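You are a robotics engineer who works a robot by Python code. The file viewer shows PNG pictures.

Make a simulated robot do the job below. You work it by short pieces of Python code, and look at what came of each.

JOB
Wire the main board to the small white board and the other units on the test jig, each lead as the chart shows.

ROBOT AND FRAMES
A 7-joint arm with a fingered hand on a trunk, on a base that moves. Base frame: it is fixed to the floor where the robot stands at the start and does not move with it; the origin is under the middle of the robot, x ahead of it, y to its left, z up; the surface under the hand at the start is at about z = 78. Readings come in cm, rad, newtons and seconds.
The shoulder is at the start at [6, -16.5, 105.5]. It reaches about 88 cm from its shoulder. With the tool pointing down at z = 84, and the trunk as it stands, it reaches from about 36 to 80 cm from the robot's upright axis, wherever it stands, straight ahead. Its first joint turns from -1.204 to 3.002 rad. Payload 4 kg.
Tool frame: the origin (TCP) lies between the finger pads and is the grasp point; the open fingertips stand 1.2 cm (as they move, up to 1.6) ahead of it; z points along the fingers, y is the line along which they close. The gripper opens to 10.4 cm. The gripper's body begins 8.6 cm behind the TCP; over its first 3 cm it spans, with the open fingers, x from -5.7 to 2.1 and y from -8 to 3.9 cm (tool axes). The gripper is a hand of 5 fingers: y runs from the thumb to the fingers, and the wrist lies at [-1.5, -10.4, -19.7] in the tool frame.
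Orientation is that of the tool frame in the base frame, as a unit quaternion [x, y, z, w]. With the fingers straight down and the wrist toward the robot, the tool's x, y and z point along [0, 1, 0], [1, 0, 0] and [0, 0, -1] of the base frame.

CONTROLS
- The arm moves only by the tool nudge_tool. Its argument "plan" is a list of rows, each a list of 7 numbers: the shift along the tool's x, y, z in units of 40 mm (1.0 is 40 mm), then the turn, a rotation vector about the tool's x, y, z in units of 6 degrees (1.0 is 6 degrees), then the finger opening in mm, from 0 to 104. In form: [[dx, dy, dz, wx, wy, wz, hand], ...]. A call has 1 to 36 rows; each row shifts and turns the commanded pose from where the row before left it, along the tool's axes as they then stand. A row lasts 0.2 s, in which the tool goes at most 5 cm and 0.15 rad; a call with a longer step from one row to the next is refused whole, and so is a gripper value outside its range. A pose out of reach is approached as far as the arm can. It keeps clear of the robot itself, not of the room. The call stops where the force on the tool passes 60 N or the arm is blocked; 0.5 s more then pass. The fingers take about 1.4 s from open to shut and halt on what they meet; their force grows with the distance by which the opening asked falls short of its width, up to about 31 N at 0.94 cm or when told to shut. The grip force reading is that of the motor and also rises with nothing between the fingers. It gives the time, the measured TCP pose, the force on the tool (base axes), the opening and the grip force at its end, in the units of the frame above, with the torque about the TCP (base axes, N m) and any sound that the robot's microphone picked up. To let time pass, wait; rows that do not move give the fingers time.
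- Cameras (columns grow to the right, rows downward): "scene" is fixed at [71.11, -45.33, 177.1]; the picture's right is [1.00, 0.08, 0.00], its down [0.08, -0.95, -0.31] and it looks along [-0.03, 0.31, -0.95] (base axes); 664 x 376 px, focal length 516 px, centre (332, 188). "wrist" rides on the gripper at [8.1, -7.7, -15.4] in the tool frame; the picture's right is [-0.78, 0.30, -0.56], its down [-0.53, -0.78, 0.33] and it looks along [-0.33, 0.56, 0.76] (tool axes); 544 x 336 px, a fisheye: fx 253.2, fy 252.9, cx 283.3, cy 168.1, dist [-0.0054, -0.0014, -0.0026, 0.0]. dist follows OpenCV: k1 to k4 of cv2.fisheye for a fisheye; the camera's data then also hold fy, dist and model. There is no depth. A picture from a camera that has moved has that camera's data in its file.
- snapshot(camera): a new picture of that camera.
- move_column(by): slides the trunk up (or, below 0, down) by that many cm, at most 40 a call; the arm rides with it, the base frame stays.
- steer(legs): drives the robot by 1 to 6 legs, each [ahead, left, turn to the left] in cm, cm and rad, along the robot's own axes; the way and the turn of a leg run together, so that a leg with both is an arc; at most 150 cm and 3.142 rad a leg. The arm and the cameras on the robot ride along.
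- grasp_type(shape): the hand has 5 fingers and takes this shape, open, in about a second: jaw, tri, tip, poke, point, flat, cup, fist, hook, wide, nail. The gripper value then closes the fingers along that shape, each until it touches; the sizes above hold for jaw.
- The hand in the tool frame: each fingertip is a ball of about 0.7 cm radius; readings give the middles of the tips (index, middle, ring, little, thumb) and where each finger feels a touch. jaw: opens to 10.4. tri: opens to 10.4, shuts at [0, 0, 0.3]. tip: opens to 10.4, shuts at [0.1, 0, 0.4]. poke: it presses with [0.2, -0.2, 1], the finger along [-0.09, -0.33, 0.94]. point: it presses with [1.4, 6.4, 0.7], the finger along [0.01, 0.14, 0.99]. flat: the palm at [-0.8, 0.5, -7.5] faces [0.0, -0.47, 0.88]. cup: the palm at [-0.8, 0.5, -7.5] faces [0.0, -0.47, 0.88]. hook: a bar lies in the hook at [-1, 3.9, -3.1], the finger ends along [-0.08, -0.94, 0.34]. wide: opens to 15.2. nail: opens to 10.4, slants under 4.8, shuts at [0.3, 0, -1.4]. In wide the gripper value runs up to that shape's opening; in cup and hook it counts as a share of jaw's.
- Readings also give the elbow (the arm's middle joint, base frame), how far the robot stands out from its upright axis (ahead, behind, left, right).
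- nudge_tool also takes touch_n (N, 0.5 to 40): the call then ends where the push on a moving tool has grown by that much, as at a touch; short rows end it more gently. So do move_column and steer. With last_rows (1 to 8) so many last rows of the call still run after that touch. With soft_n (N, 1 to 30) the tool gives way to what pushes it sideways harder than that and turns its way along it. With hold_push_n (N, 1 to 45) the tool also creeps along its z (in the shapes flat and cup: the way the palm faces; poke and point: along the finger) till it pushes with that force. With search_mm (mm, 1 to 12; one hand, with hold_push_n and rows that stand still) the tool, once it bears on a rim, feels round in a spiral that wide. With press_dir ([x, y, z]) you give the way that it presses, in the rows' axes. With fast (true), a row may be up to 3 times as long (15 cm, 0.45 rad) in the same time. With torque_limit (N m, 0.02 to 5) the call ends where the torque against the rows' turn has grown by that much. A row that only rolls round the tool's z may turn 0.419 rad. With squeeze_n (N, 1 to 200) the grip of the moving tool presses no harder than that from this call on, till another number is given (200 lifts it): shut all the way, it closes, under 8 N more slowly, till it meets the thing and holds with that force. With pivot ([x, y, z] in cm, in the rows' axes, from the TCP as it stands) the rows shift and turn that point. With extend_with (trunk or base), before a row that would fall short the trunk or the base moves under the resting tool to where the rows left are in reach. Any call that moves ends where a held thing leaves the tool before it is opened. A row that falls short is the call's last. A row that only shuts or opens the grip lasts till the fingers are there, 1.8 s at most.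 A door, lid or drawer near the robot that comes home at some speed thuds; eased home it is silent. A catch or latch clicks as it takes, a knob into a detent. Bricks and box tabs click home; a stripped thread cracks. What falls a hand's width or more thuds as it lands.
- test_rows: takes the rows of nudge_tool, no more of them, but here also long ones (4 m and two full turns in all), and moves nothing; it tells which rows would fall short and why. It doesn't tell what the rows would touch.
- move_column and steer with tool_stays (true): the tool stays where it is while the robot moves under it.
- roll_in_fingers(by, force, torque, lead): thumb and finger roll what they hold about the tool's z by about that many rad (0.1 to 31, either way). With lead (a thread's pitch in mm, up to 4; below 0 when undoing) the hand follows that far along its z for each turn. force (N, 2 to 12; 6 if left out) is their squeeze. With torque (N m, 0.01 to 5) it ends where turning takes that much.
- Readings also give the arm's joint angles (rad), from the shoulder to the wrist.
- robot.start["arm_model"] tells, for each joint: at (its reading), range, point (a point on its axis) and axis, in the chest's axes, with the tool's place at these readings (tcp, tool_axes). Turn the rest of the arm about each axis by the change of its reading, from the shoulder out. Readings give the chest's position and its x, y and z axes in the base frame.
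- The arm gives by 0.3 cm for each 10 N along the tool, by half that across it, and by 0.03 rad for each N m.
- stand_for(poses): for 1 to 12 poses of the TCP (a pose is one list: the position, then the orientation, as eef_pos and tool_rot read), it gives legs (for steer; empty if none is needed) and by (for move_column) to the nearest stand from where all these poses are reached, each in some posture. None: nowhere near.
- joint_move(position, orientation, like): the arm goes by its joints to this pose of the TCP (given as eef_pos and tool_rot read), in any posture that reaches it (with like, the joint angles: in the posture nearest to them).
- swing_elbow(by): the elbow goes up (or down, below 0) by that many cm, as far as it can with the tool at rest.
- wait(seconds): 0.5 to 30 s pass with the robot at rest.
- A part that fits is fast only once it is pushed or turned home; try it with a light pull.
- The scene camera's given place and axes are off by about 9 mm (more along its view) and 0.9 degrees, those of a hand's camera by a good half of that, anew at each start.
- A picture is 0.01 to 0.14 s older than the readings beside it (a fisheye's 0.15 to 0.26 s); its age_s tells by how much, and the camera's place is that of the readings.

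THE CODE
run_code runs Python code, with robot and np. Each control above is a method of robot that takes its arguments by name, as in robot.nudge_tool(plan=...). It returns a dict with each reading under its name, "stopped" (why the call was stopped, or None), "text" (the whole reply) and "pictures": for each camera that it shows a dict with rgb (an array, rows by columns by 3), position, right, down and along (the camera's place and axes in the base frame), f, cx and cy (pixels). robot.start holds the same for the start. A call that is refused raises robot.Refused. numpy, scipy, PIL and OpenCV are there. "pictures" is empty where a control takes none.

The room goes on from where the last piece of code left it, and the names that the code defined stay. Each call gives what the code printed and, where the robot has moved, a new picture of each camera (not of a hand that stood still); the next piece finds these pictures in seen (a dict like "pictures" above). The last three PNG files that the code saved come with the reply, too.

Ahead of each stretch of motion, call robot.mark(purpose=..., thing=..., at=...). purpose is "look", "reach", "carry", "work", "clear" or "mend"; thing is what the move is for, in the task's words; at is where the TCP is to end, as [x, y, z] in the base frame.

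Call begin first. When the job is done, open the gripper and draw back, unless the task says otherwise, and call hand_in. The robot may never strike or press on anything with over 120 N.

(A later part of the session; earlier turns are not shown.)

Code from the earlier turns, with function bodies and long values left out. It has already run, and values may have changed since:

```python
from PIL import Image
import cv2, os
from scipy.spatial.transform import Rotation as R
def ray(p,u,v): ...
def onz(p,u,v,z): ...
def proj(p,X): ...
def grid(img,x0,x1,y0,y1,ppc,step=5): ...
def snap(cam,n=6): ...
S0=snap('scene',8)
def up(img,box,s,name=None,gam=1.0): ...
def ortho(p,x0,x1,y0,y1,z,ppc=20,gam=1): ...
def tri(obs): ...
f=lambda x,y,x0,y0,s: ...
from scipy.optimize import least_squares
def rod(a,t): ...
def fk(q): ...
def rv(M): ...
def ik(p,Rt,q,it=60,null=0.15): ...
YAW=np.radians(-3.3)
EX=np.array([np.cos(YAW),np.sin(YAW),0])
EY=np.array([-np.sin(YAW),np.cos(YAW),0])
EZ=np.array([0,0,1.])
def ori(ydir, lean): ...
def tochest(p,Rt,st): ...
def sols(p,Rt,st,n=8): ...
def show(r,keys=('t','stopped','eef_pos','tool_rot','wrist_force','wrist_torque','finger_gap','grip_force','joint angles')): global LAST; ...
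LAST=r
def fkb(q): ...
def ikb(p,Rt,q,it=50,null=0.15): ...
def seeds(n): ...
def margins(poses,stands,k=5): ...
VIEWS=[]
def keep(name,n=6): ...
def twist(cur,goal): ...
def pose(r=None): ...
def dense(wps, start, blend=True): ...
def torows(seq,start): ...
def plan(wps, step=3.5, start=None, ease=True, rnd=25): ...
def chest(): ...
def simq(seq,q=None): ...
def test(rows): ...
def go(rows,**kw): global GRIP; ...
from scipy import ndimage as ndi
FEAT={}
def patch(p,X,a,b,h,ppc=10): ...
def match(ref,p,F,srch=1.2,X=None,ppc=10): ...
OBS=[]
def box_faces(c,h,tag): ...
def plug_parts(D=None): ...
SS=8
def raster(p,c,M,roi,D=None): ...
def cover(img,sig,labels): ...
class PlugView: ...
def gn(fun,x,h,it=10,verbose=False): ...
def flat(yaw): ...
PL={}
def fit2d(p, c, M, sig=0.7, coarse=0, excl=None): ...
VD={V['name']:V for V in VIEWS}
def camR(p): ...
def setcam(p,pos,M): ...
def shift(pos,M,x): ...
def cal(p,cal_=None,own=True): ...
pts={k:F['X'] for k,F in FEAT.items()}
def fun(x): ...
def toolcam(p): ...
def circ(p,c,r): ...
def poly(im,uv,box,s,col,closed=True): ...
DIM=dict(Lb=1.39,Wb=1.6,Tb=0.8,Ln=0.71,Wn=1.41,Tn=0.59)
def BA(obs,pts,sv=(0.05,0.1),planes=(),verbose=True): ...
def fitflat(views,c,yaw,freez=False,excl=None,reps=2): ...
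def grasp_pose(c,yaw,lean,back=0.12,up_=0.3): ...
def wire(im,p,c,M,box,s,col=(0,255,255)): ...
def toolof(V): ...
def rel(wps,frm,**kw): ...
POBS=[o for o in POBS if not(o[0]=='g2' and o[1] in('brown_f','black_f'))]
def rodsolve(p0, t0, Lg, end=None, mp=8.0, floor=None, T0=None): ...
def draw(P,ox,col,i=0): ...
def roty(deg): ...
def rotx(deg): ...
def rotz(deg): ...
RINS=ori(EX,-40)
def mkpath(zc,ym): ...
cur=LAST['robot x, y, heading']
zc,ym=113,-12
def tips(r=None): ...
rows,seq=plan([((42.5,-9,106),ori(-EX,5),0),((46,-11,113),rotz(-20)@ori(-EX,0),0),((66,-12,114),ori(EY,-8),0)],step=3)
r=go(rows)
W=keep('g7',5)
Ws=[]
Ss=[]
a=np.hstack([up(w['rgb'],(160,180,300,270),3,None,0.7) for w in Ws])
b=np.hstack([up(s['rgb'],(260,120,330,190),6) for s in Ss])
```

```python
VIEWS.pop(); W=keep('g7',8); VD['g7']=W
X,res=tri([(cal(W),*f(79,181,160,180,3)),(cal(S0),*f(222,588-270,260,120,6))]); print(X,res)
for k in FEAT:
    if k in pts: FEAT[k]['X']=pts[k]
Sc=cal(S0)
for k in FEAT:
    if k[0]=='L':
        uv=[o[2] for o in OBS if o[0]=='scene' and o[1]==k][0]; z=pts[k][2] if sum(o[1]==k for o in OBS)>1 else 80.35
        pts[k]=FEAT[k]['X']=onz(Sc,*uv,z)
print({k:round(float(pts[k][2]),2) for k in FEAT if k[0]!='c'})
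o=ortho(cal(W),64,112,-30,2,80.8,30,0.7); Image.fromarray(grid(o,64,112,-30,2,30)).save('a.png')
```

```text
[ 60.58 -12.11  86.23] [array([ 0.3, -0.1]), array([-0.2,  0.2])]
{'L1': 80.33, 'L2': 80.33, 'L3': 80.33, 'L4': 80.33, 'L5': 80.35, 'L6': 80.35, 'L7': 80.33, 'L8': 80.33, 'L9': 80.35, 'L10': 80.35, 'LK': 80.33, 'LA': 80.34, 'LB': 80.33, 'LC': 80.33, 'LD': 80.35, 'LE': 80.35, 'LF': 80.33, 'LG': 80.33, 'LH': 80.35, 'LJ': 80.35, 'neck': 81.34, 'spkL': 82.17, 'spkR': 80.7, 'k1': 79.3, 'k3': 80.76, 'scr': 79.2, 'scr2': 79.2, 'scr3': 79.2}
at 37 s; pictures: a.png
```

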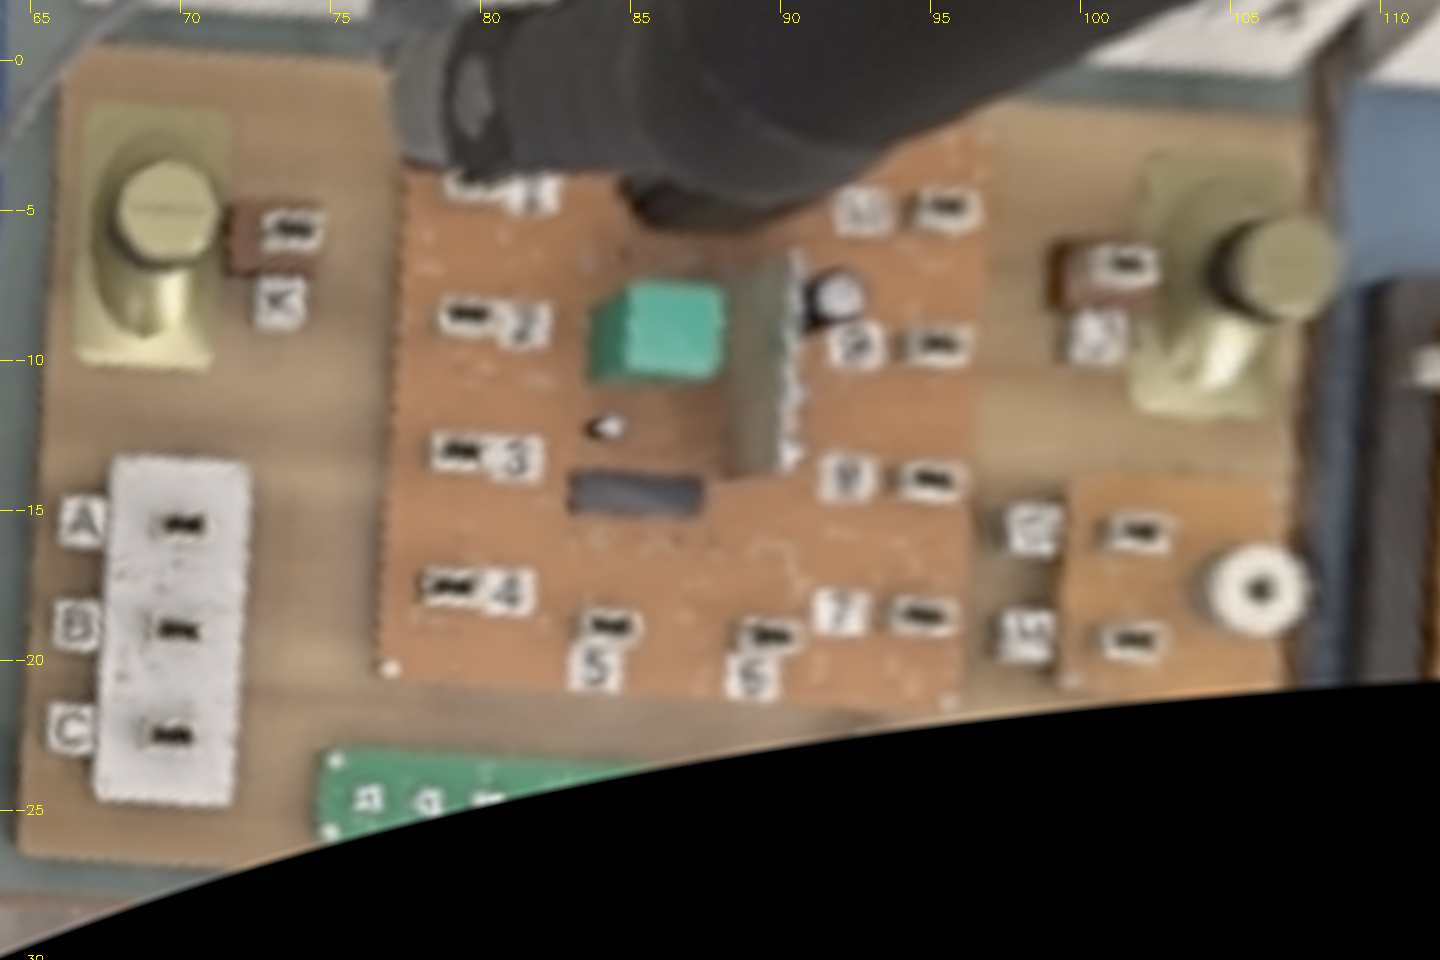

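```python
so={'1':(745,461),'2':(740,537),'3':(736,611),'4':(732,687),'5':(820,709),'6':(908,713),'7':(993,702),'8':(997,626),'9':(1002,552),'10':(1007,477),'K':(643,489),'A':(583,652),'B':(580,710),'C':(576,769),'D':(881,816),'E':(976,821),'F':(1108,822),'G':(1114,654),'H':(1111,715),'J':(1104,507)}
SK={k:onz(Sc,*proj(S0,[35+u/16,25-v/16,78]),81.1) for k,(u,v) in so.items()}
print({k:np.round(v[:2],1).tolist() for k,v in SK.items()})
rows,seq=plan([((84,-16,113),roty(-28)@rotz(45)@RINS,0),((97,-16.5,111),roty(-20)@RINS,0)],step=3); test(rows)
r=go(rows); tips()
```

```text
{'1': [79.8, -4.0], '2': [79.5, -8.5], '3': [79.3, -13.0], '4': [79.1, -17.5], '5': [84.3, -18.8], '6': [89.6, -19.1], '7': [94.6, -18.4], '8': [94.9, -13.9], '9': [95.2, -9.4], '10': [95.5, -4.9], 'K': [73.7, -5.7], 'A': [70.2, -15.5], 'B': [70.0, -18.9], 'C': [69.8, -22.5], 'D': [88.0, -25.2], 'E': [93.6, -25.5], 'F': [101.5, -25.6], 'G': [101.9, -15.5], 'H': [101.7, -19.2], 'J': [101.3, -6.7]}
TEST 18 every row is in reach
fingertips at the last pose, as now bent (base frame): [[98.2, -16.1, 111.1], [95.3, -20.8, 114.7], [95.2, -22.5, 114.1], [95.1, -23.7, 113.7], [95.9, -16.3, 110.1]]
{'t': 41.5, 'stopped': None, 'eef_pos': [97.2, -16.52, 111.0], 'tool_rot': [0.631, 0.68, 0.357, -0.111], 'wrist_force': [-0.1, 0.5, -0.3], 'wrist_torque': [0.03, 0.01, 0.03], 'finger_gap': 0.03, 'grip_force': 7.9, 'joint angles': [1.347, 1.848, -1.51, 2.019, 0.332, -1.285, 2.34]}
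tips [0.05, 1.1, 0.49] [-0.17, -1.43, 0.47] touch [[0.03, 0.7, 0.5], None, None, None, [-0.12, -0.88, 0.36]]
at 42 s; pictures: scene, wrist
```

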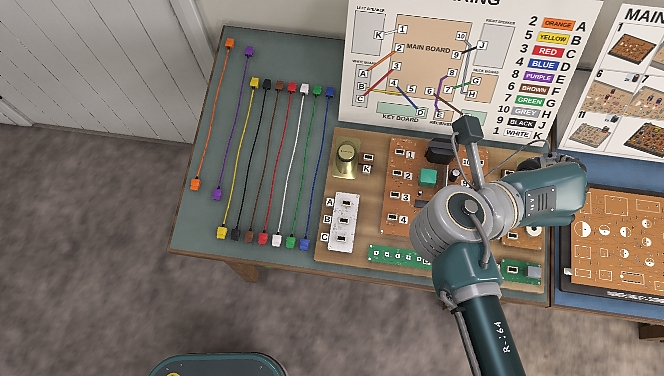

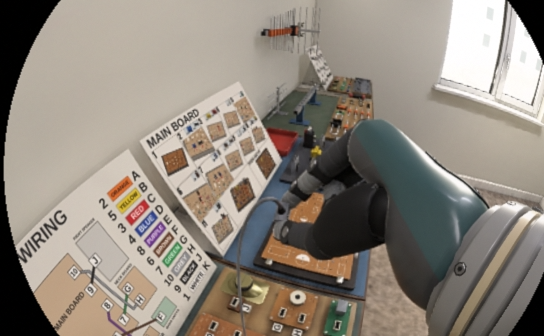

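```python
W=keep('g8',6); VD['g8']=W; S=snap('scene',2)
a=up(W['rgb'],(180,170,380,336),5,None,0.7); b=up(S['rgb'],(440,110,580,248),6)
Image.fromarray(np.hstack([a[:828],b])).save('a.png')
```

```text
at 45 s; pictures: a.png
```

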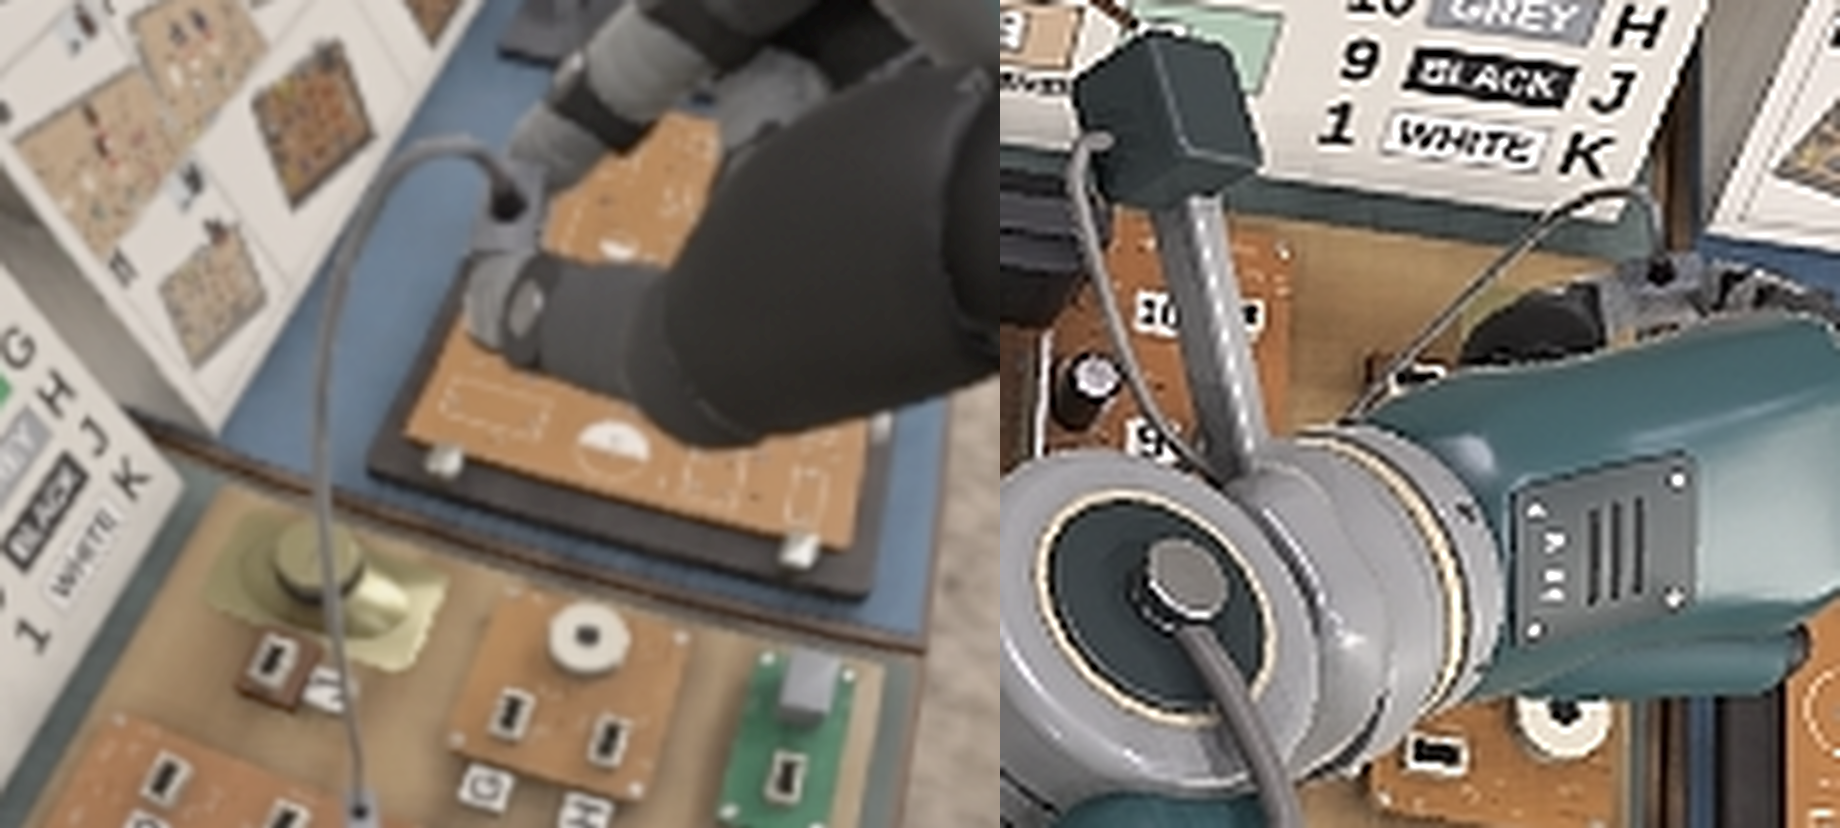

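```python
V=cal(W)
for z in (84,85,86,87): print(z,onz(V,*f(360,810,180,170,5),z))
# cable points seen by both cameras
Sc=cal(S0)
wc=np.array([f(u,v,180,170,5) for u,v in [(508,205),(497,172),(470,148),(430,147),(390,175),(355,235),(332,310),(322,400),(322,500),(333,620),(350,720),(360,810)]])
for u,v in [(660,270),(650,215),(625,192),(570,205),(510,255),(440,325),(350,415)]:
    s=f(u,v,440,110,6); best=None
    for t in np.linspace(0,len(wc)-1,200):
        w=[np.interp(t,np.arange(len(wc)),wc[:,j]) for j in (0,1)]; X,res=tri([(V,*w),(Sc,*s)]); e=np.abs(res).sum()
        if best is None or e<best[0]: best=(e,X,t)
    print(np.round(best[1],1),round(best[0],1),round(best[2],1))
```

```text
84 [ 95.7  -12.32  84.  ]
85 [ 95.4  -12.49  85.  ]
86 [ 95.09 -12.66  86.  ]
87 [ 94.79 -12.83  87.  ]
[ 96.8 -15.9 111.8] 0.0 0.7
[ 96.2 -15.  112.6] 0.0 3.0
[ 95.8 -14.5 112.5] 2.5 4.0
[ 93.5 -16.1 115.2] 0.0 2.5
[ 95.7 -13.  105.5] 0.3 7.4
[ 95.8 -12.7 100.1] 0.5 8.6
[ 95.5 -12.7  92.9] 0.5 9.9
at 45 s; pictures: none, as the robot has not moved
```

```python
rows,seq=plan([((90.3,-20.1,110.5),roty(-17)@RINS,0),((90.3,-20.1,106),roty(-14)@RINS,0),((96,-19.5,97),roty(-5)@RINS,0)],step=1.5,rnd=15)
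r=go(rows); tips()
W=keep('g9',6); VD['g9']=W; S=snap('scene',2)
a=up(W['rgb'],(140,130,380,336),4,None,0.7); b=up(S['rgb'],(410,130,560,268),6)
Image.fromarray(np.hstack([a[:824],b[:824]])).save('a.png')
```

```text
{'t': 48.7, 'stopped': None, 'eef_pos': [95.88, -19.27, 97.07], 'tool_rot': [0.672, 0.656, 0.277, -0.205], 'wrist_force': [0.0, 0.5, -0.5], 'wrist_torque': [-0.02, -0.02, -0.03], 'finger_gap': 0.03, 'grip_force': 8.5, 'joint angles': [1.269, 1.84, -1.791, 1.962, 0.286, -1.023, 2.724]}
tips [0.05, 1.1, 0.49] [-0.09, -1.37, 0.33] touch [[-0.02, 0.69, 0.57], None, None, None, [-0.07, -0.93, 0.37]]
at 49 s; pictures: scene, wrist, a.png
```

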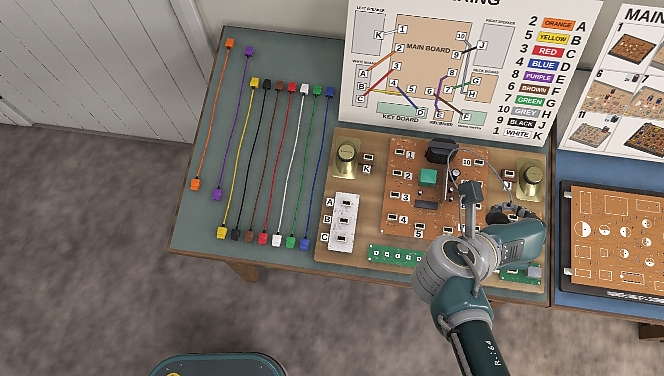

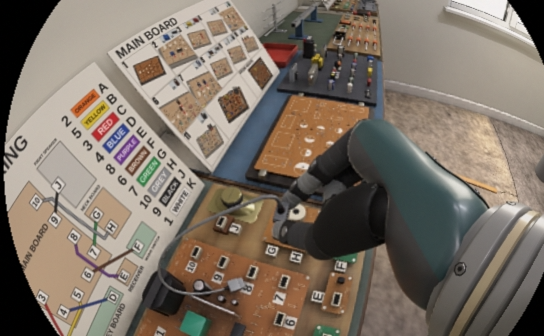

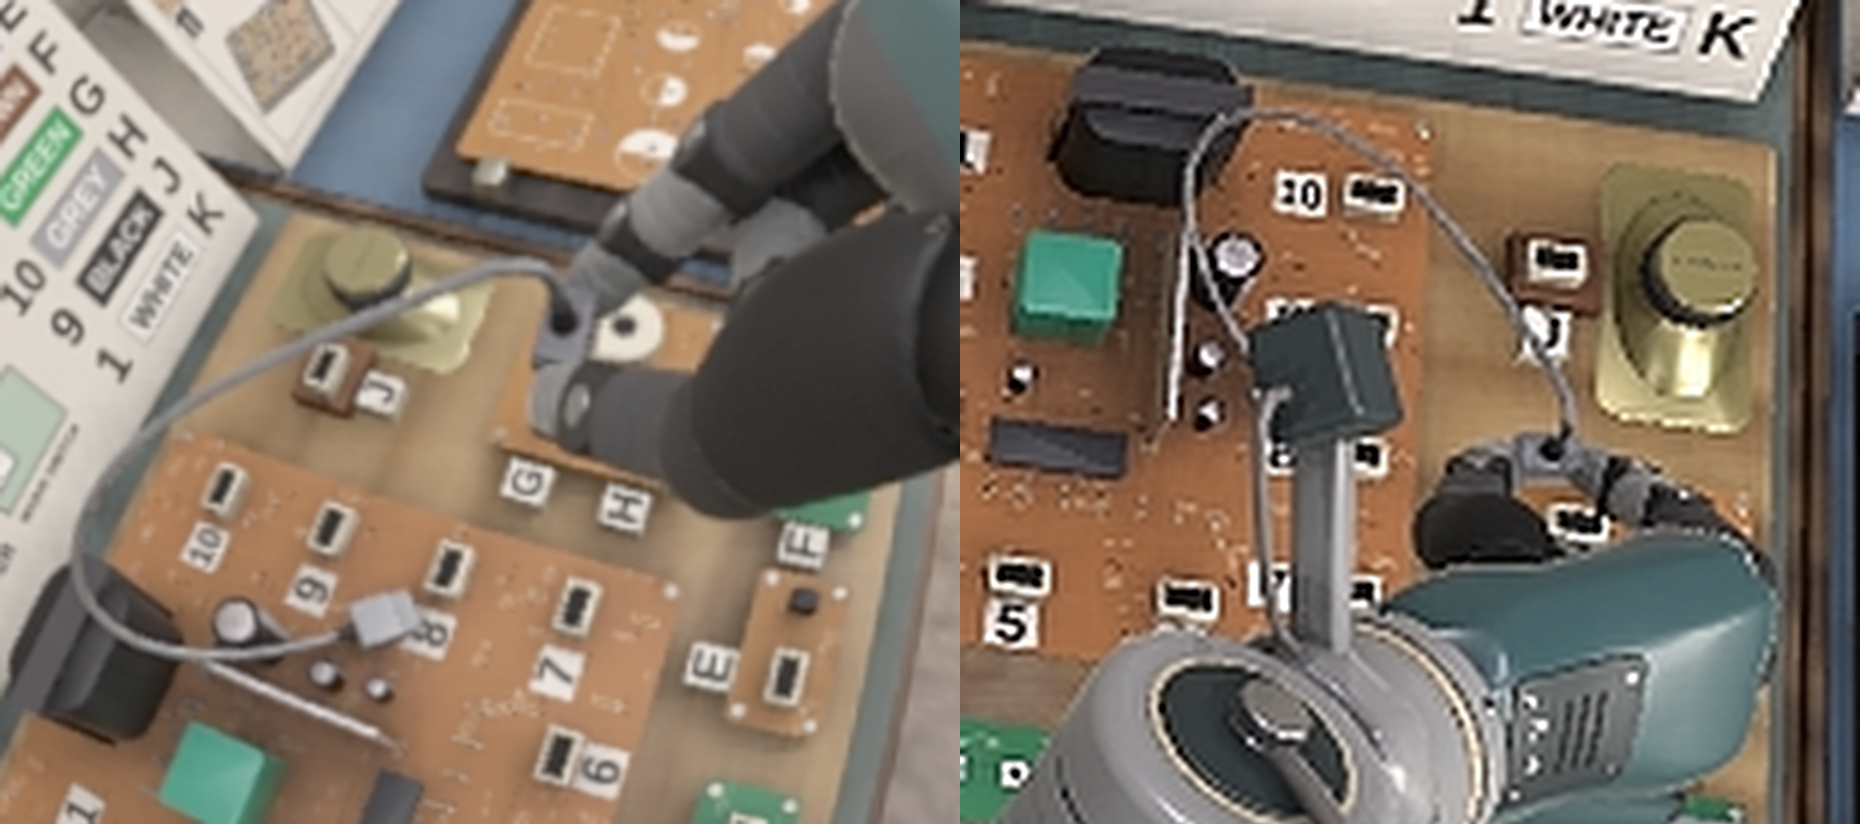

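```python
W=snap('wrist',14); W.update({k:VD['g9'][k] for k in('name','tcp','rot','tips')}); VD['g9']=W; VIEWS[-1]=W
def inhand(lean,c):
    # plug axes in the tool frame
    l=np.radians(lean); n=np.array([-np.cos(l),0,np.sin(l)]); w=np.array([0,1.,0]); return np.array(c,float),np.stack([n,w,np.cross(n,w)],1)
T=toolcam(W); tiles=[]
g3=[v for v in VIEWS if v['name']=='g3'][0]; g4=[v for v in VIEWS if v['name']=='g4'][0]
tp,TM=toolof(cal(g4)); c0=TM.T@(PL['grey_f']['c']-tp); print('expected in tool',c0)
c,M=inhand(50,c0); box=(262,190,302,240)
for Vv in (g4,W):
    im=up(Vv['rgb'],box,12,None,0.7).copy(); tiles.append(im.copy()); wire(im,T,c,M,box,12); tiles.append(im)
b=up(S['rgb'],(485,190,535,230),15)
Image.fromarray(np.vstack([np.hstack(tiles),np.hstack([b,np.zeros((600,1920-750,3),np.uint8)])])).save('a.png')
```

```text
expected in tool [ 0.3  -0.18  0.63]
at 49 s; pictures: a.png
```

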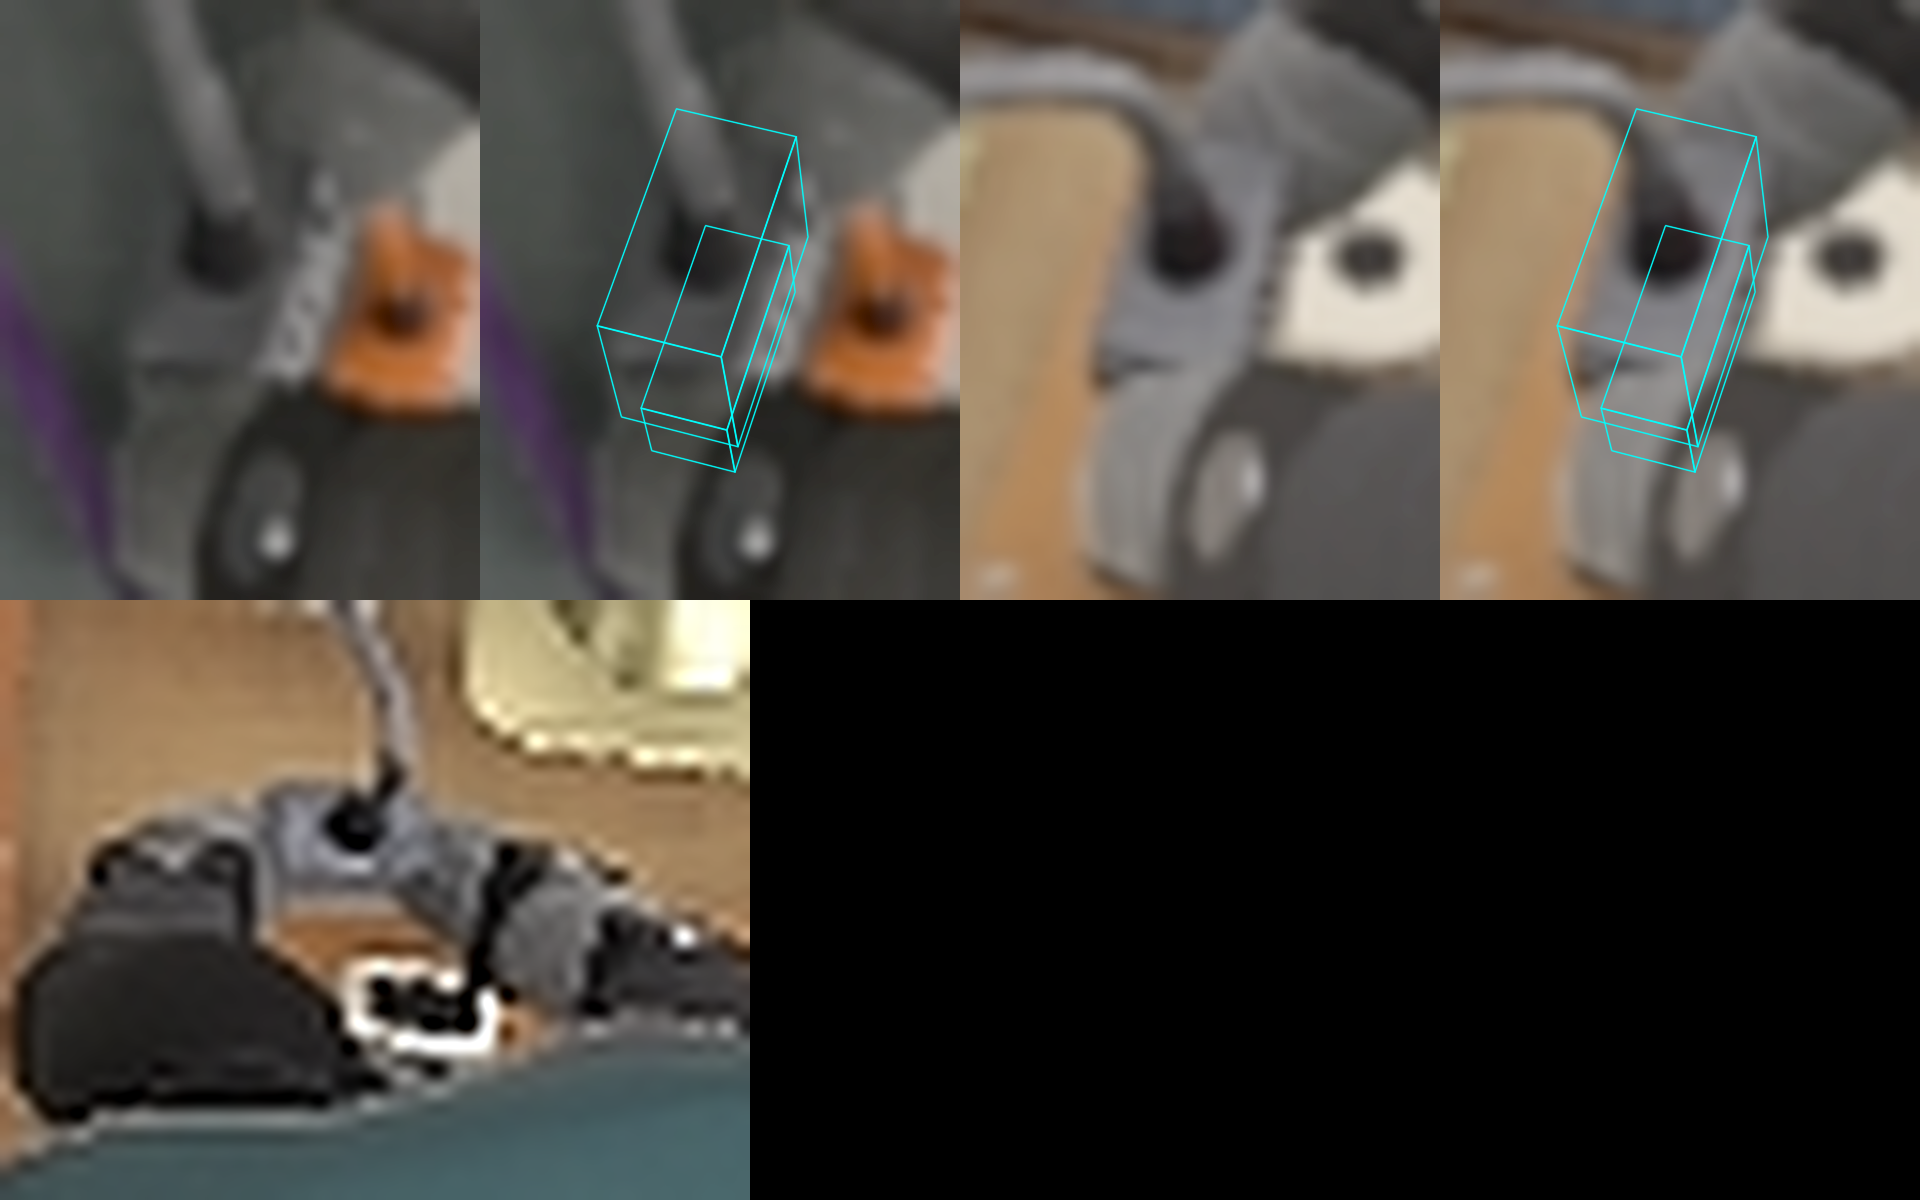

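```python
hb=DIM['Lb']/2; hw=DIM['Wb']/2; ht=DIM['Tb']/2
def fitpts(p,pairs,c,M,sc=(0.15,0.04,0.15),sr=(4,4,4),sp=0.4):
    def un(x): return c+M@x[:3],M@R.from_rotvec(np.radians(x[3:])).as_matrix()
    def fun(x):
        cc,MM=un(x); return np.r_[np.ravel([(proj(p,cc+MM@np.array(P))-uv)/sp for P,uv in pairs]),x[:3]/sc,x[3:]/sr]
    s=least_squares(fun,np.zeros(6)); print('fit',s.x,'res',np.abs(s.fun[:-6]).max()*sp); return un(s.x)
c,M=inhand(50,[0.3,-0.14,0.63]); print(M)
g=lambda u,v:np.array(f(u,v,262,190,12))
cH,MH=fitpts(T,[((-hb,-hw,ht*s),g(*uv)) for s,uv in ((-1,(135,345)),(1,(272,375)))]+[((-hb,hw,ht),g(335,155)),((-hb-0.1,0,0),g(227,250))],c,M,sc=(0.25,0.05,0.2))
print(cH,MH)
# socket model
SD=dict(Wo=1.8,To=1.0,Wi=1.46,Ti=0.64,H=0.9)
def sraster(p,c,yaw,roi,D):
    x0,y0,x1,y1=roi; img=np.zeros(((y1-y0)*SS,(x1-x0)*SS),np.uint8); M=flat(yaw); eye=M.T@(np.array(p['position'])-c)
    def px(V): return np.round(((proj(p,V@M.T+c)-[x0,y0]+0.5)*SS-0.5)*16).astype(np.int32)
    for V,n,t in box_faces([0,0,-D['H']/2],[D['Wo']/2,D['To']/2,D['H']/2],1):
        if (eye-V[0])@n>0: cv2.fillConvexPoly(img,px(V),int(t),8,4)
    cv2.fillConvexPoly(img,px(np.array([[a*D['Wi']/2,b*D['Ti']/2,0] for a,b in((-1,-1),(1,-1),(1,1),(-1,1))])),7,8,4)
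    return img
class SockView(PlugView):
    def __init__(s,p,c,sig=0.7,pad=2,excl=None):
        s.p=p; s.sig=sig; V=np.vstack([F[0] for F in box_faces([0,0,-SD['H']/2],[SD['Wo']/2,SD['To']/2,SD['H']/2],1)]); uv=proj(p,V@flat(YAW).T+c); H,Wd=p['rgb'].shape[:2]
        s.roi=(max(0,int(uv[:,0].min()-pad-2)),max(0,int(uv[:,1].min()-pad-2)),min(Wd,int(uv[:,0].max()+pad+3)),min(H,int(uv[:,1].max()+pad+3)))
        x0,y0,x1,y1=s.roi; s.I=p['rgb'][y0:y1,x0:x1].astype(float)
        m=cover((sraster(p,c,YAW,s.roi,SD)>0).astype(np.uint8),0.3,[1])[...,0]>0.3; s.mask=ndi.binary_dilation(m,iterations=pad)
        if excl is not None: s.mask&=~excl[y0:y1,x0:x1]
    def res(s,c,yaw=None,D=None,full=False):
        A=cover(sraster(s.p,c,YAW if yaw is None else yaw,s.roi,D or SD),s.sig,range(8))[s.mask]; Y=s.I[s.mask]
        A2=np.c_[A,A[:,1:7].sum(1)]; co=np.linalg.solve(A2.T@A2+np.diag(np.r_[1e-4,np.full(6,.1),1e-3,1e-4]),A2.T@Y); r=Y-A2@co
        if full:
            out=s.I.copy(); out[s.mask]=A2@co; return out
        return (r/np.sqrt(1+(np.linalg.norm(r,axis=1,keepdims=True)/40)**2)**0.5).ravel()
V=cal(W); im=up(W['rgb'],(175,210,355,336),7,None,0.8).copy()
def swire(im,p,c,box,s,col=(0,255,255)):
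    for w_,t_ in((SD['Wo'],SD['To']),): poly(im,proj(p,np.array([c+EX*a*w_/2+EY*b*t_/2 for a,b in((-1,-1),(1,-1),(1,1),(-1,1))])),np.array(box),s,col)
for k in SK: swire(im,V,SK[k],(175,210,355,336),7)
Image.fromarray(im).save('a.png')
```

```text
[[-0.64  0.   -0.77]
 [ 0.    1.    0.  ]
 [ 0.77  0.   -0.64]]
fit [ 0.25 -0.03  0.09 -1.39  0.48  0.71] res 0.7184004603138874
[ 0.07 -0.17  0.76] [[-0.64  0.03 -0.77]
 [ 0.01  1.    0.02]
 [ 0.77  0.01 -0.64]]
at 49 s; pictures: a.png
```

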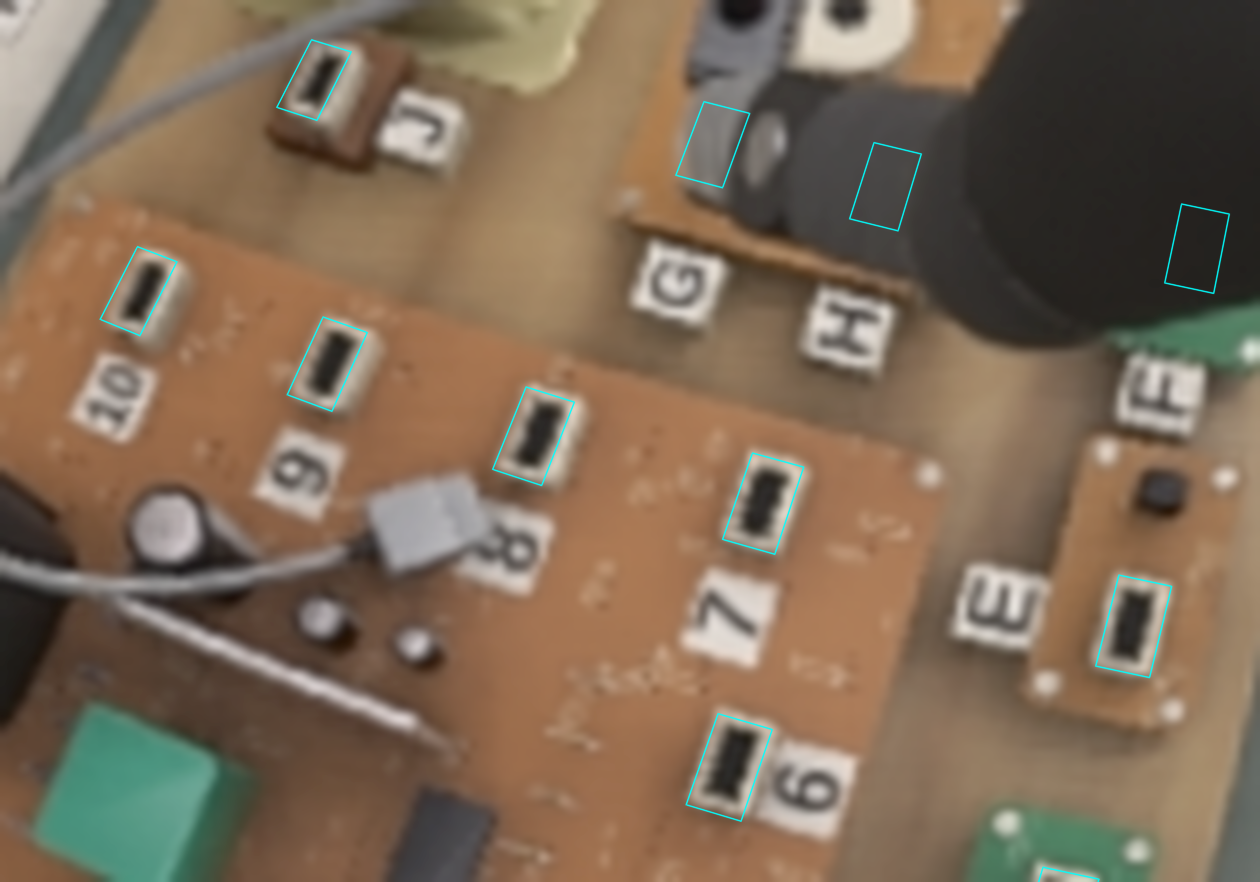

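```python
ks=['9','7','E','10']; dk=list(SD); pvs=[SockView(V,SK[k]) for k in ks]
def fun(x):
    D=dict(zip(dk,x[:5])); return np.concatenate([pv.res(SK[k]+[x[6+2*i],x[7+2*i],0],YAW+x[5],D) for i,(k,pv) in enumerate(zip(ks,pvs))])
x,e=gn(fun,[SD[k] for k in dk]+[0]*9,[.04]*5+[.03]+[.04]*8,12); print(x,e); SD=dict(zip(dk,x[:5]))
def sock2d(p,c,sig=0.7,excl=None,reps=2):
    for rep in range(reps):
        pv=SockView(p,c,sig,excl=excl); px=np.linalg.norm(c-p['position'])/p['f']
        x,e=gn(lambda x:pv.res(c+[x[0],x[1],0]),[0,0],[px*.4]*2,6); c=c+[x[0],x[1],0]
    return proj(p,c),e
SOBS=[]
vis={'g9':['10','9','8','7','6','E','J'],'g8':['J','G','H','F','10'],'g7':['K','A','B','C','2','3','4','5','6','7','8','9','10','J','G','H'],'start':['K','A','B','1','2','3','4','5'],'scene':list(SK)}
for vn,ks in vis.items():
    Vv=cal(VD[vn]); s=vn
    for k in ks:
        uv=proj(Vv,SK[k]); m,e=sock2d(Vv,SK[k],0.5 if vn=='scene' else 0.7); SOBS.append((vn,'S'+k,m,0.25)); s+=' %s(%.1f,%.1f)'%(k,*(m-uv))
    print(s)
for k in SK: pts['S'+k]=SK[k]
planes=[(list(PL),0.03),([k for k in FEAT if k[0]=='L'],0.03),(['S%d'%i for i in range(1,11)],0.02)]
CAL,X=BA(OBS+POBS+SOBS,pts,planes=planes,verbose=2); pts.update(X)
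print({k:np.round(X['S'+k],2).tolist() for k in SK if 'S'+k in X}); print(np.mean([X[k][2] for k in PL if k in X]))
```

```text
[ 1.84  1.02  1.4   0.63  0.57 -0.    0.03 -0.06  0.03  0.03  0.    0.05  0.   -0.11] 8.828179517031419
g9 10(0.7,0.2) 9(0.5,-0.1) 8(0.7,-0.2) 7(-0.1,-0.2) 6(0.3,-0.6) E(-0.4,-0.1) J(1.1,-0.0)
g8 J(1.0,0.1) G(1.0,0.7) H(0.8,0.7) F(0.9,0.9) 10(0.4,0.5)
g7 K(-0.1,0.2) A(-0.6,-0.1) B(-0.8,-0.0) C(-0.7,-0.1) 2(0.2,-0.1) 3(-0.1,0.3) 4(-0.0,0.1) 5(-0.6,0.1) 6(-0.6,0.5) 7(-0.3,0.4) 8(-0.2,0.6) 9(-0.4,0.3) 10(-0.3,0.1) J(-0.1,0.7) G(-0.4,0.7) H(-0.5,0.6)
start K(0.3,-0.5) A(0.2,-0.0) B(0.3,0.2) 1(0.3,-0.3) 2(0.2,-0.5) 3(0.4,-0.3) 4(-0.1,-0.2) 5(-0.2,-0.1)
scene 1(0.1,-0.1) 2(0.2,-0.3) 3(0.1,-0.0) 4(-0.1,-0.4) 5(-0.2,-0.5) 6(-0.0,-0.0) 7(-0.1,-0.2) 8(0.1,0.1) 9(-0.0,-0.3) 10(-0.3,-0.3) K(0.2,-0.1) A(-0.2,-0.1) B(-0.3,0.1) C(-0.2,-0.1) D(-0.2,-0.2) E(0.1,-0.1) F(-0.0,-0.0) G(-0.2,0.2) H(-0.1,-0.1) J(0.3,0.0)
cost 70.2 n 200 w [-0.33  0.03 -0.3  -0.17 -0.08  0.05] +- [0.05 0.05 0.06 0.09 0.08 0.08] s [-0.43 -0.34  1.58  0.48 -0.42 -0.01]
  drive1 26 med res 0.26 [ 0.03 -0.   -0.03 -0.02  0.01  0.05]
  drive2 9 med res 0.10 [ 0.01  0.   -0.02 -0.06  0.02 -0.02]
  g1 10 med res 0.08 [-0.03  0.02 -0.   -0.13 -0.04  0.05]
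  g2 4 med res 0.23 [ 0.01 -0.07  0.01  0.13 -0.01 -0.  ]
  g6 9 med res 0.16 [ 0.01  0.02  0.01  0.06  0.05 -0.23]
  g7 16 med res 0.12 [ 0.02  0.01  0.02  0.04  0.01 -0.09]
  g8 5 med res 0.03 [-0.01 -0.01  0.01  0.04 -0.05 -0.02]
  g9 7 med res 0.20 [ 0.01 -0.   -0.07 -0.02 -0.02 -0.01]
  start 33 med res 0.10 [-0.03  0.01  0.01 -0.07 -0.02  0.11]
  up 22 med res 0.12 [-0.01  0.01  0.04 -0.01  0.08  0.08]
  scene 59 med res 0.10 
{'1': [79.84, -4.03, 81.1], '2': [79.58, -8.52, 81.1], '3': [79.33, -13.03, 81.1], '4': [79.06, -17.52, 81.1], '5': [84.27, -18.83, 81.09], '6': [89.58, -19.13, 81.09], '7': [94.62, -18.42, 81.09], '8': [94.89, -13.95, 81.1], '9': [95.15, -9.47, 81.09], '10': [95.4, -4.98, 81.09], 'K': [73.75, -5.7, 81.12], 'A': [70.11, -15.48, 81.12], 'B': [69.91, -18.99, 81.12], 'C': [69.71, -22.47, 81.02], 'E': [93.69, -25.53, 80.77], 'F': [101.4, -25.68, 81.19], 'G': [101.78, -15.67, 81.16], 'H': [101.6, -19.27, 81.12], 'J': [101.31, -6.83, 81.05]}
78.57067205435192
at 49 s; pictures: none, as the robot has not moved
```

```python
Sc=cal(S0)
for k in SK:
    uv=[o[2] for o in SOBS if o[0]=='scene' and o[1]=='S'+k][0]
    SK[k]=X['S'+k].copy() if 'S'+k in X else onz(Sc,*uv,81.1)
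    if k=='E': SK[k]=(onz(Sc,*uv,81.1)+onz(cal(VD['g9']),*[o[2] for o in SOBS if o[0]=='g9' and o[1]=='SE'][0],81.1))/2
    SK[k][2]=81.1
for k in PL:
    if k in X: PL[k]['c']=X[k]
ZP=78.57
NOSE=DIM['Lb']/2+DIM['Ln']
def ins_pose(k,h,sgn=1,off=(0,0)):
    Mp=np.stack([-EZ,sgn*EX,np.cross(-EZ,sgn*EX)],1); T_=Mp@MH.T
    return SK[k]+EX*off[0]+EY*off[1]+EZ*(h+NOSE)-T_@cH,T_
p,M=ins_pose('H',1.0); print(p)
rows,seq=plan([(p+[-1,0,4],M,0),(p,M,0)],step=1.5,rnd=15); test(rows)
r=go(rows); tips()
W=keep('g10',10); VD['g10']=W; S=snap('scene',2)
V=cal(W); box=(200,160,350,300); a=up(W['rgb'],box,6,None,0.7).copy()
for k in SK: swire(a,V,SK[k],box,6)
b=up(S['rgb'],(410,130,560,270),6)
Image.fromarray(np.hstack([a,b])).save('a.png')
```

```text
[101.73 -19.82  84.04]
TEST 12 every row is in reach
fingertips at the last pose, as now bent (base frame): [[102.8, -19.7, 83.6], [101.1, -24.4, 88.0], [100.8, -26.1, 87.5], [100.6, -27.3, 87.1], [100.3, -19.7, 83.6]]
{'t': 53.2, 'stopped': None, 'eef_pos': [101.6, -20.12, 84.03], 'tool_rot': [0.695, 0.635, 0.244, -0.232], 'wrist_force': [0.0, -0.2, -0.5], 'wrist_torque': [-0.02, -0.02, 0.0], 'finger_gap': 0.03, 'grip_force': 8.4, 'joint angles': [2.744, 2.438, -2.564, 1.541, 0.161, -0.855, 1.799]}
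tips [0.27, 1.12, 0.42] [-0.09, -1.37, 0.33] touch [[0.24, 0.69, 0.52], None, None, None, [0.04, -0.84, 0.41]]
at 53 s; pictures: scene, wrist, a.png
```

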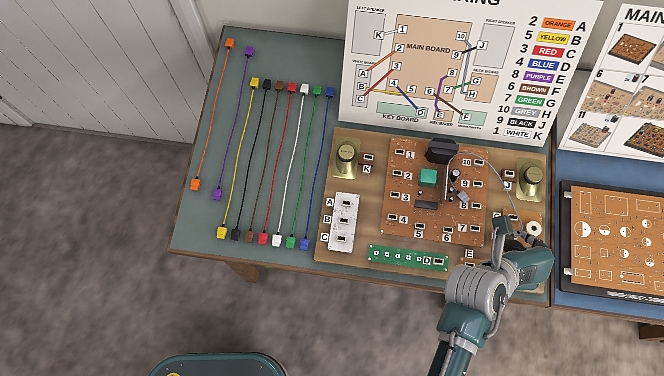

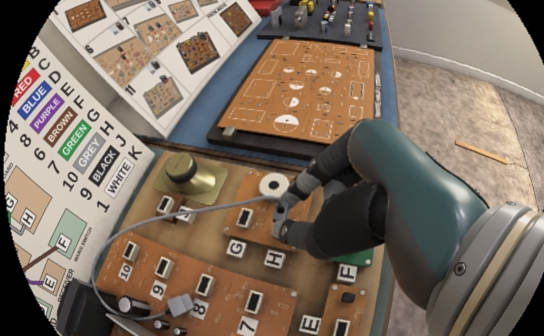

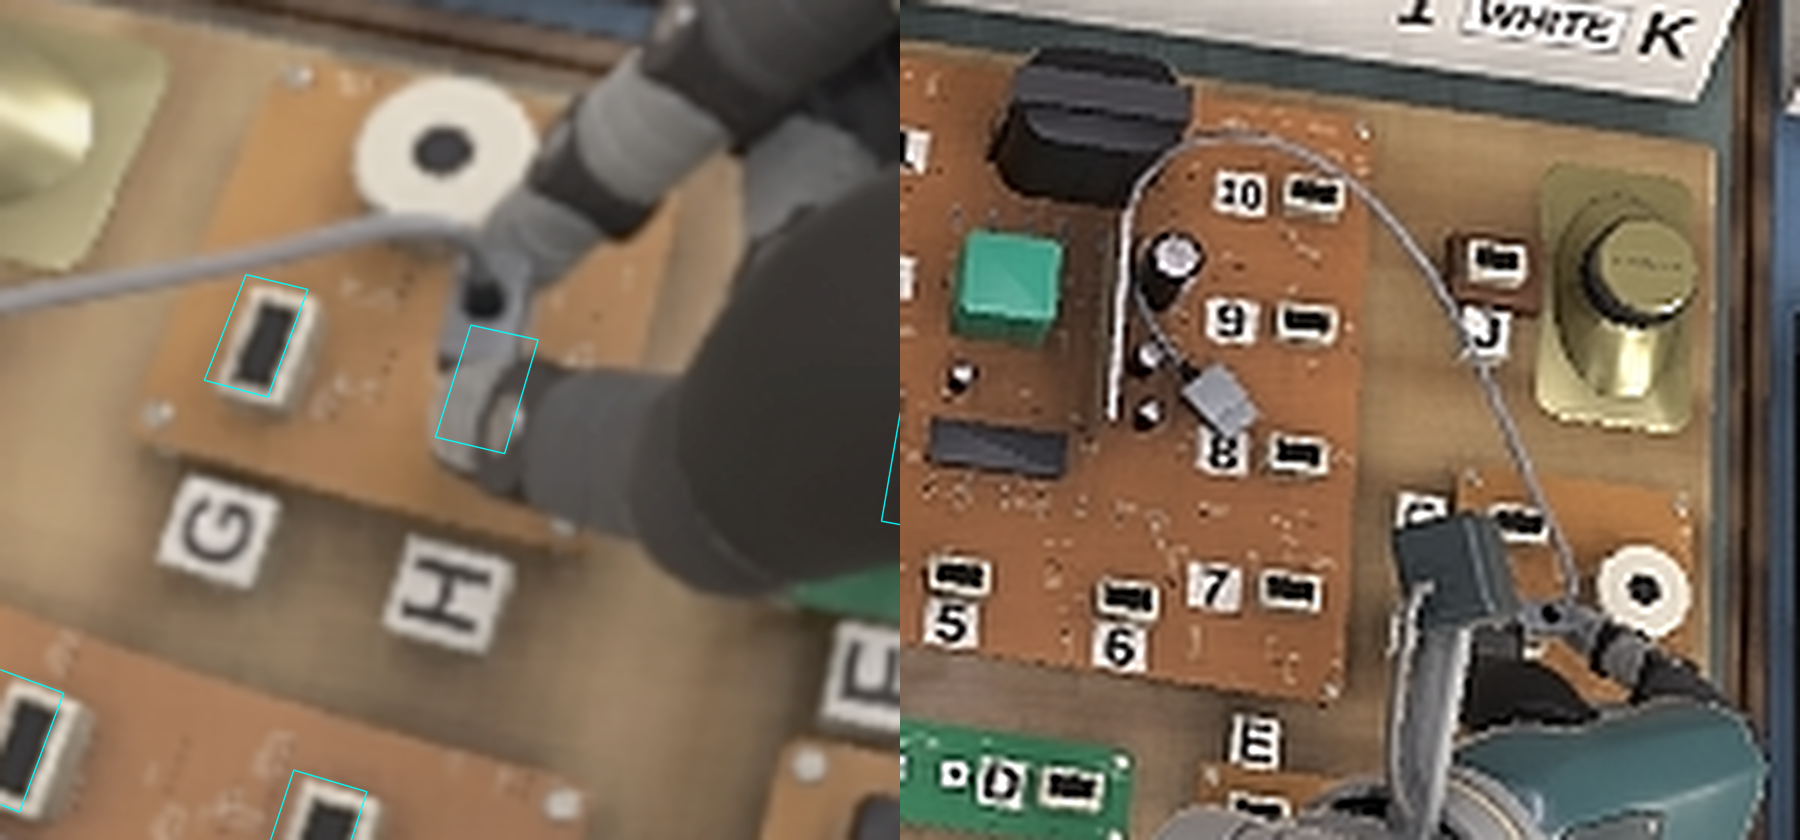

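```python
def resect(W,ks,verbose=True,sv=(0.08,0.17)):
    V=cal(W,own=False); P=[];U=[];s=''
    for k in ks:
        uv=proj(V,SK[k]); m,e=sock2d(V,SK[k]); P.append(SK[k]); U.append(m); s+=' %s(%.1f,%.1f|%.0f)'%(k,*(m-uv),e)
    P=np.array(P);U=np.array(U)
    cam=lambda x:setcam(V,*shift(V['position'],camR(V),x))
    sol=least_squares(lambda x:np.r_[((proj(cam(x),P)-U)/0.35).ravel(),x/np.repeat(sv,3)],np.zeros(6),loss='soft_l1',f_scale=1.5)
    if verbose: print('resect',s,'\n  x',sol.x,'res',np.round(np.linalg.norm(proj(cam(sol.x),P)-U,axis=1),1))
    V=cam(sol.x); V['sobs']=dict(zip(ks,U)); return V
def offset(V,k):
    tp,TM=toolof(V); c=tp+TM@cH; Mp=TM@MH; tip=c+Mp[:,0]*NOSE-SK[k]
    s=1 if Mp[:,1]@EX>0 else -1
    print('nose tip - socket (ex,ey,z): %.2f %.2f %.2f'%(tip@EX,tip@EY,tip[2]),' nose lean x %.1f y %.1f yaw %.1f'%(np.degrees(Mp[:,0]@EX),np.degrees(Mp[:,0]@EY),np.degrees(s*Mp[:,1]@EY)),' tool-reading',tp-pose()[0])
    return tp,TM
V=resect(W,['G','7','8','9','10']); tp,TM=offset(V,'H'); print(LAST['elbow'])
box=(262,190,302,240); im=up(W['rgb'],box,12,None,0.7).copy(); i2=im.copy(); wire(i2,T,cH,MH,box,12)
bx=(505,220,535,245); i3=up(S['rgb'],bx,24).copy(); i4=i3.copy(); wire(i4,Sc,tp+TM@cH,TM@MH,bx,24)
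Image.fromarray(np.hstack([im,i2,i4])).save('a.png')
```

```text
resect  G(1.5,1.7|10) 7(1.9,1.3|10) 8(2.2,1.3|12) 9(2.3,1.3|12) 10(2.4,1.2|12) 
  x [-0.05 -0.12 -0.08  0.09 -0.26  0.04] res [0.4 0.1 0.1 0.2 0.3]
nose tip - socket (ex,ey,z): -0.07 -0.16 1.14  nose lean x 0.0 y 0.1 yaw -0.1  tool-reading [0.05 0.14 0.16]
[77.75, -62.78, 100.49]
at 53 s; pictures: a.png
```

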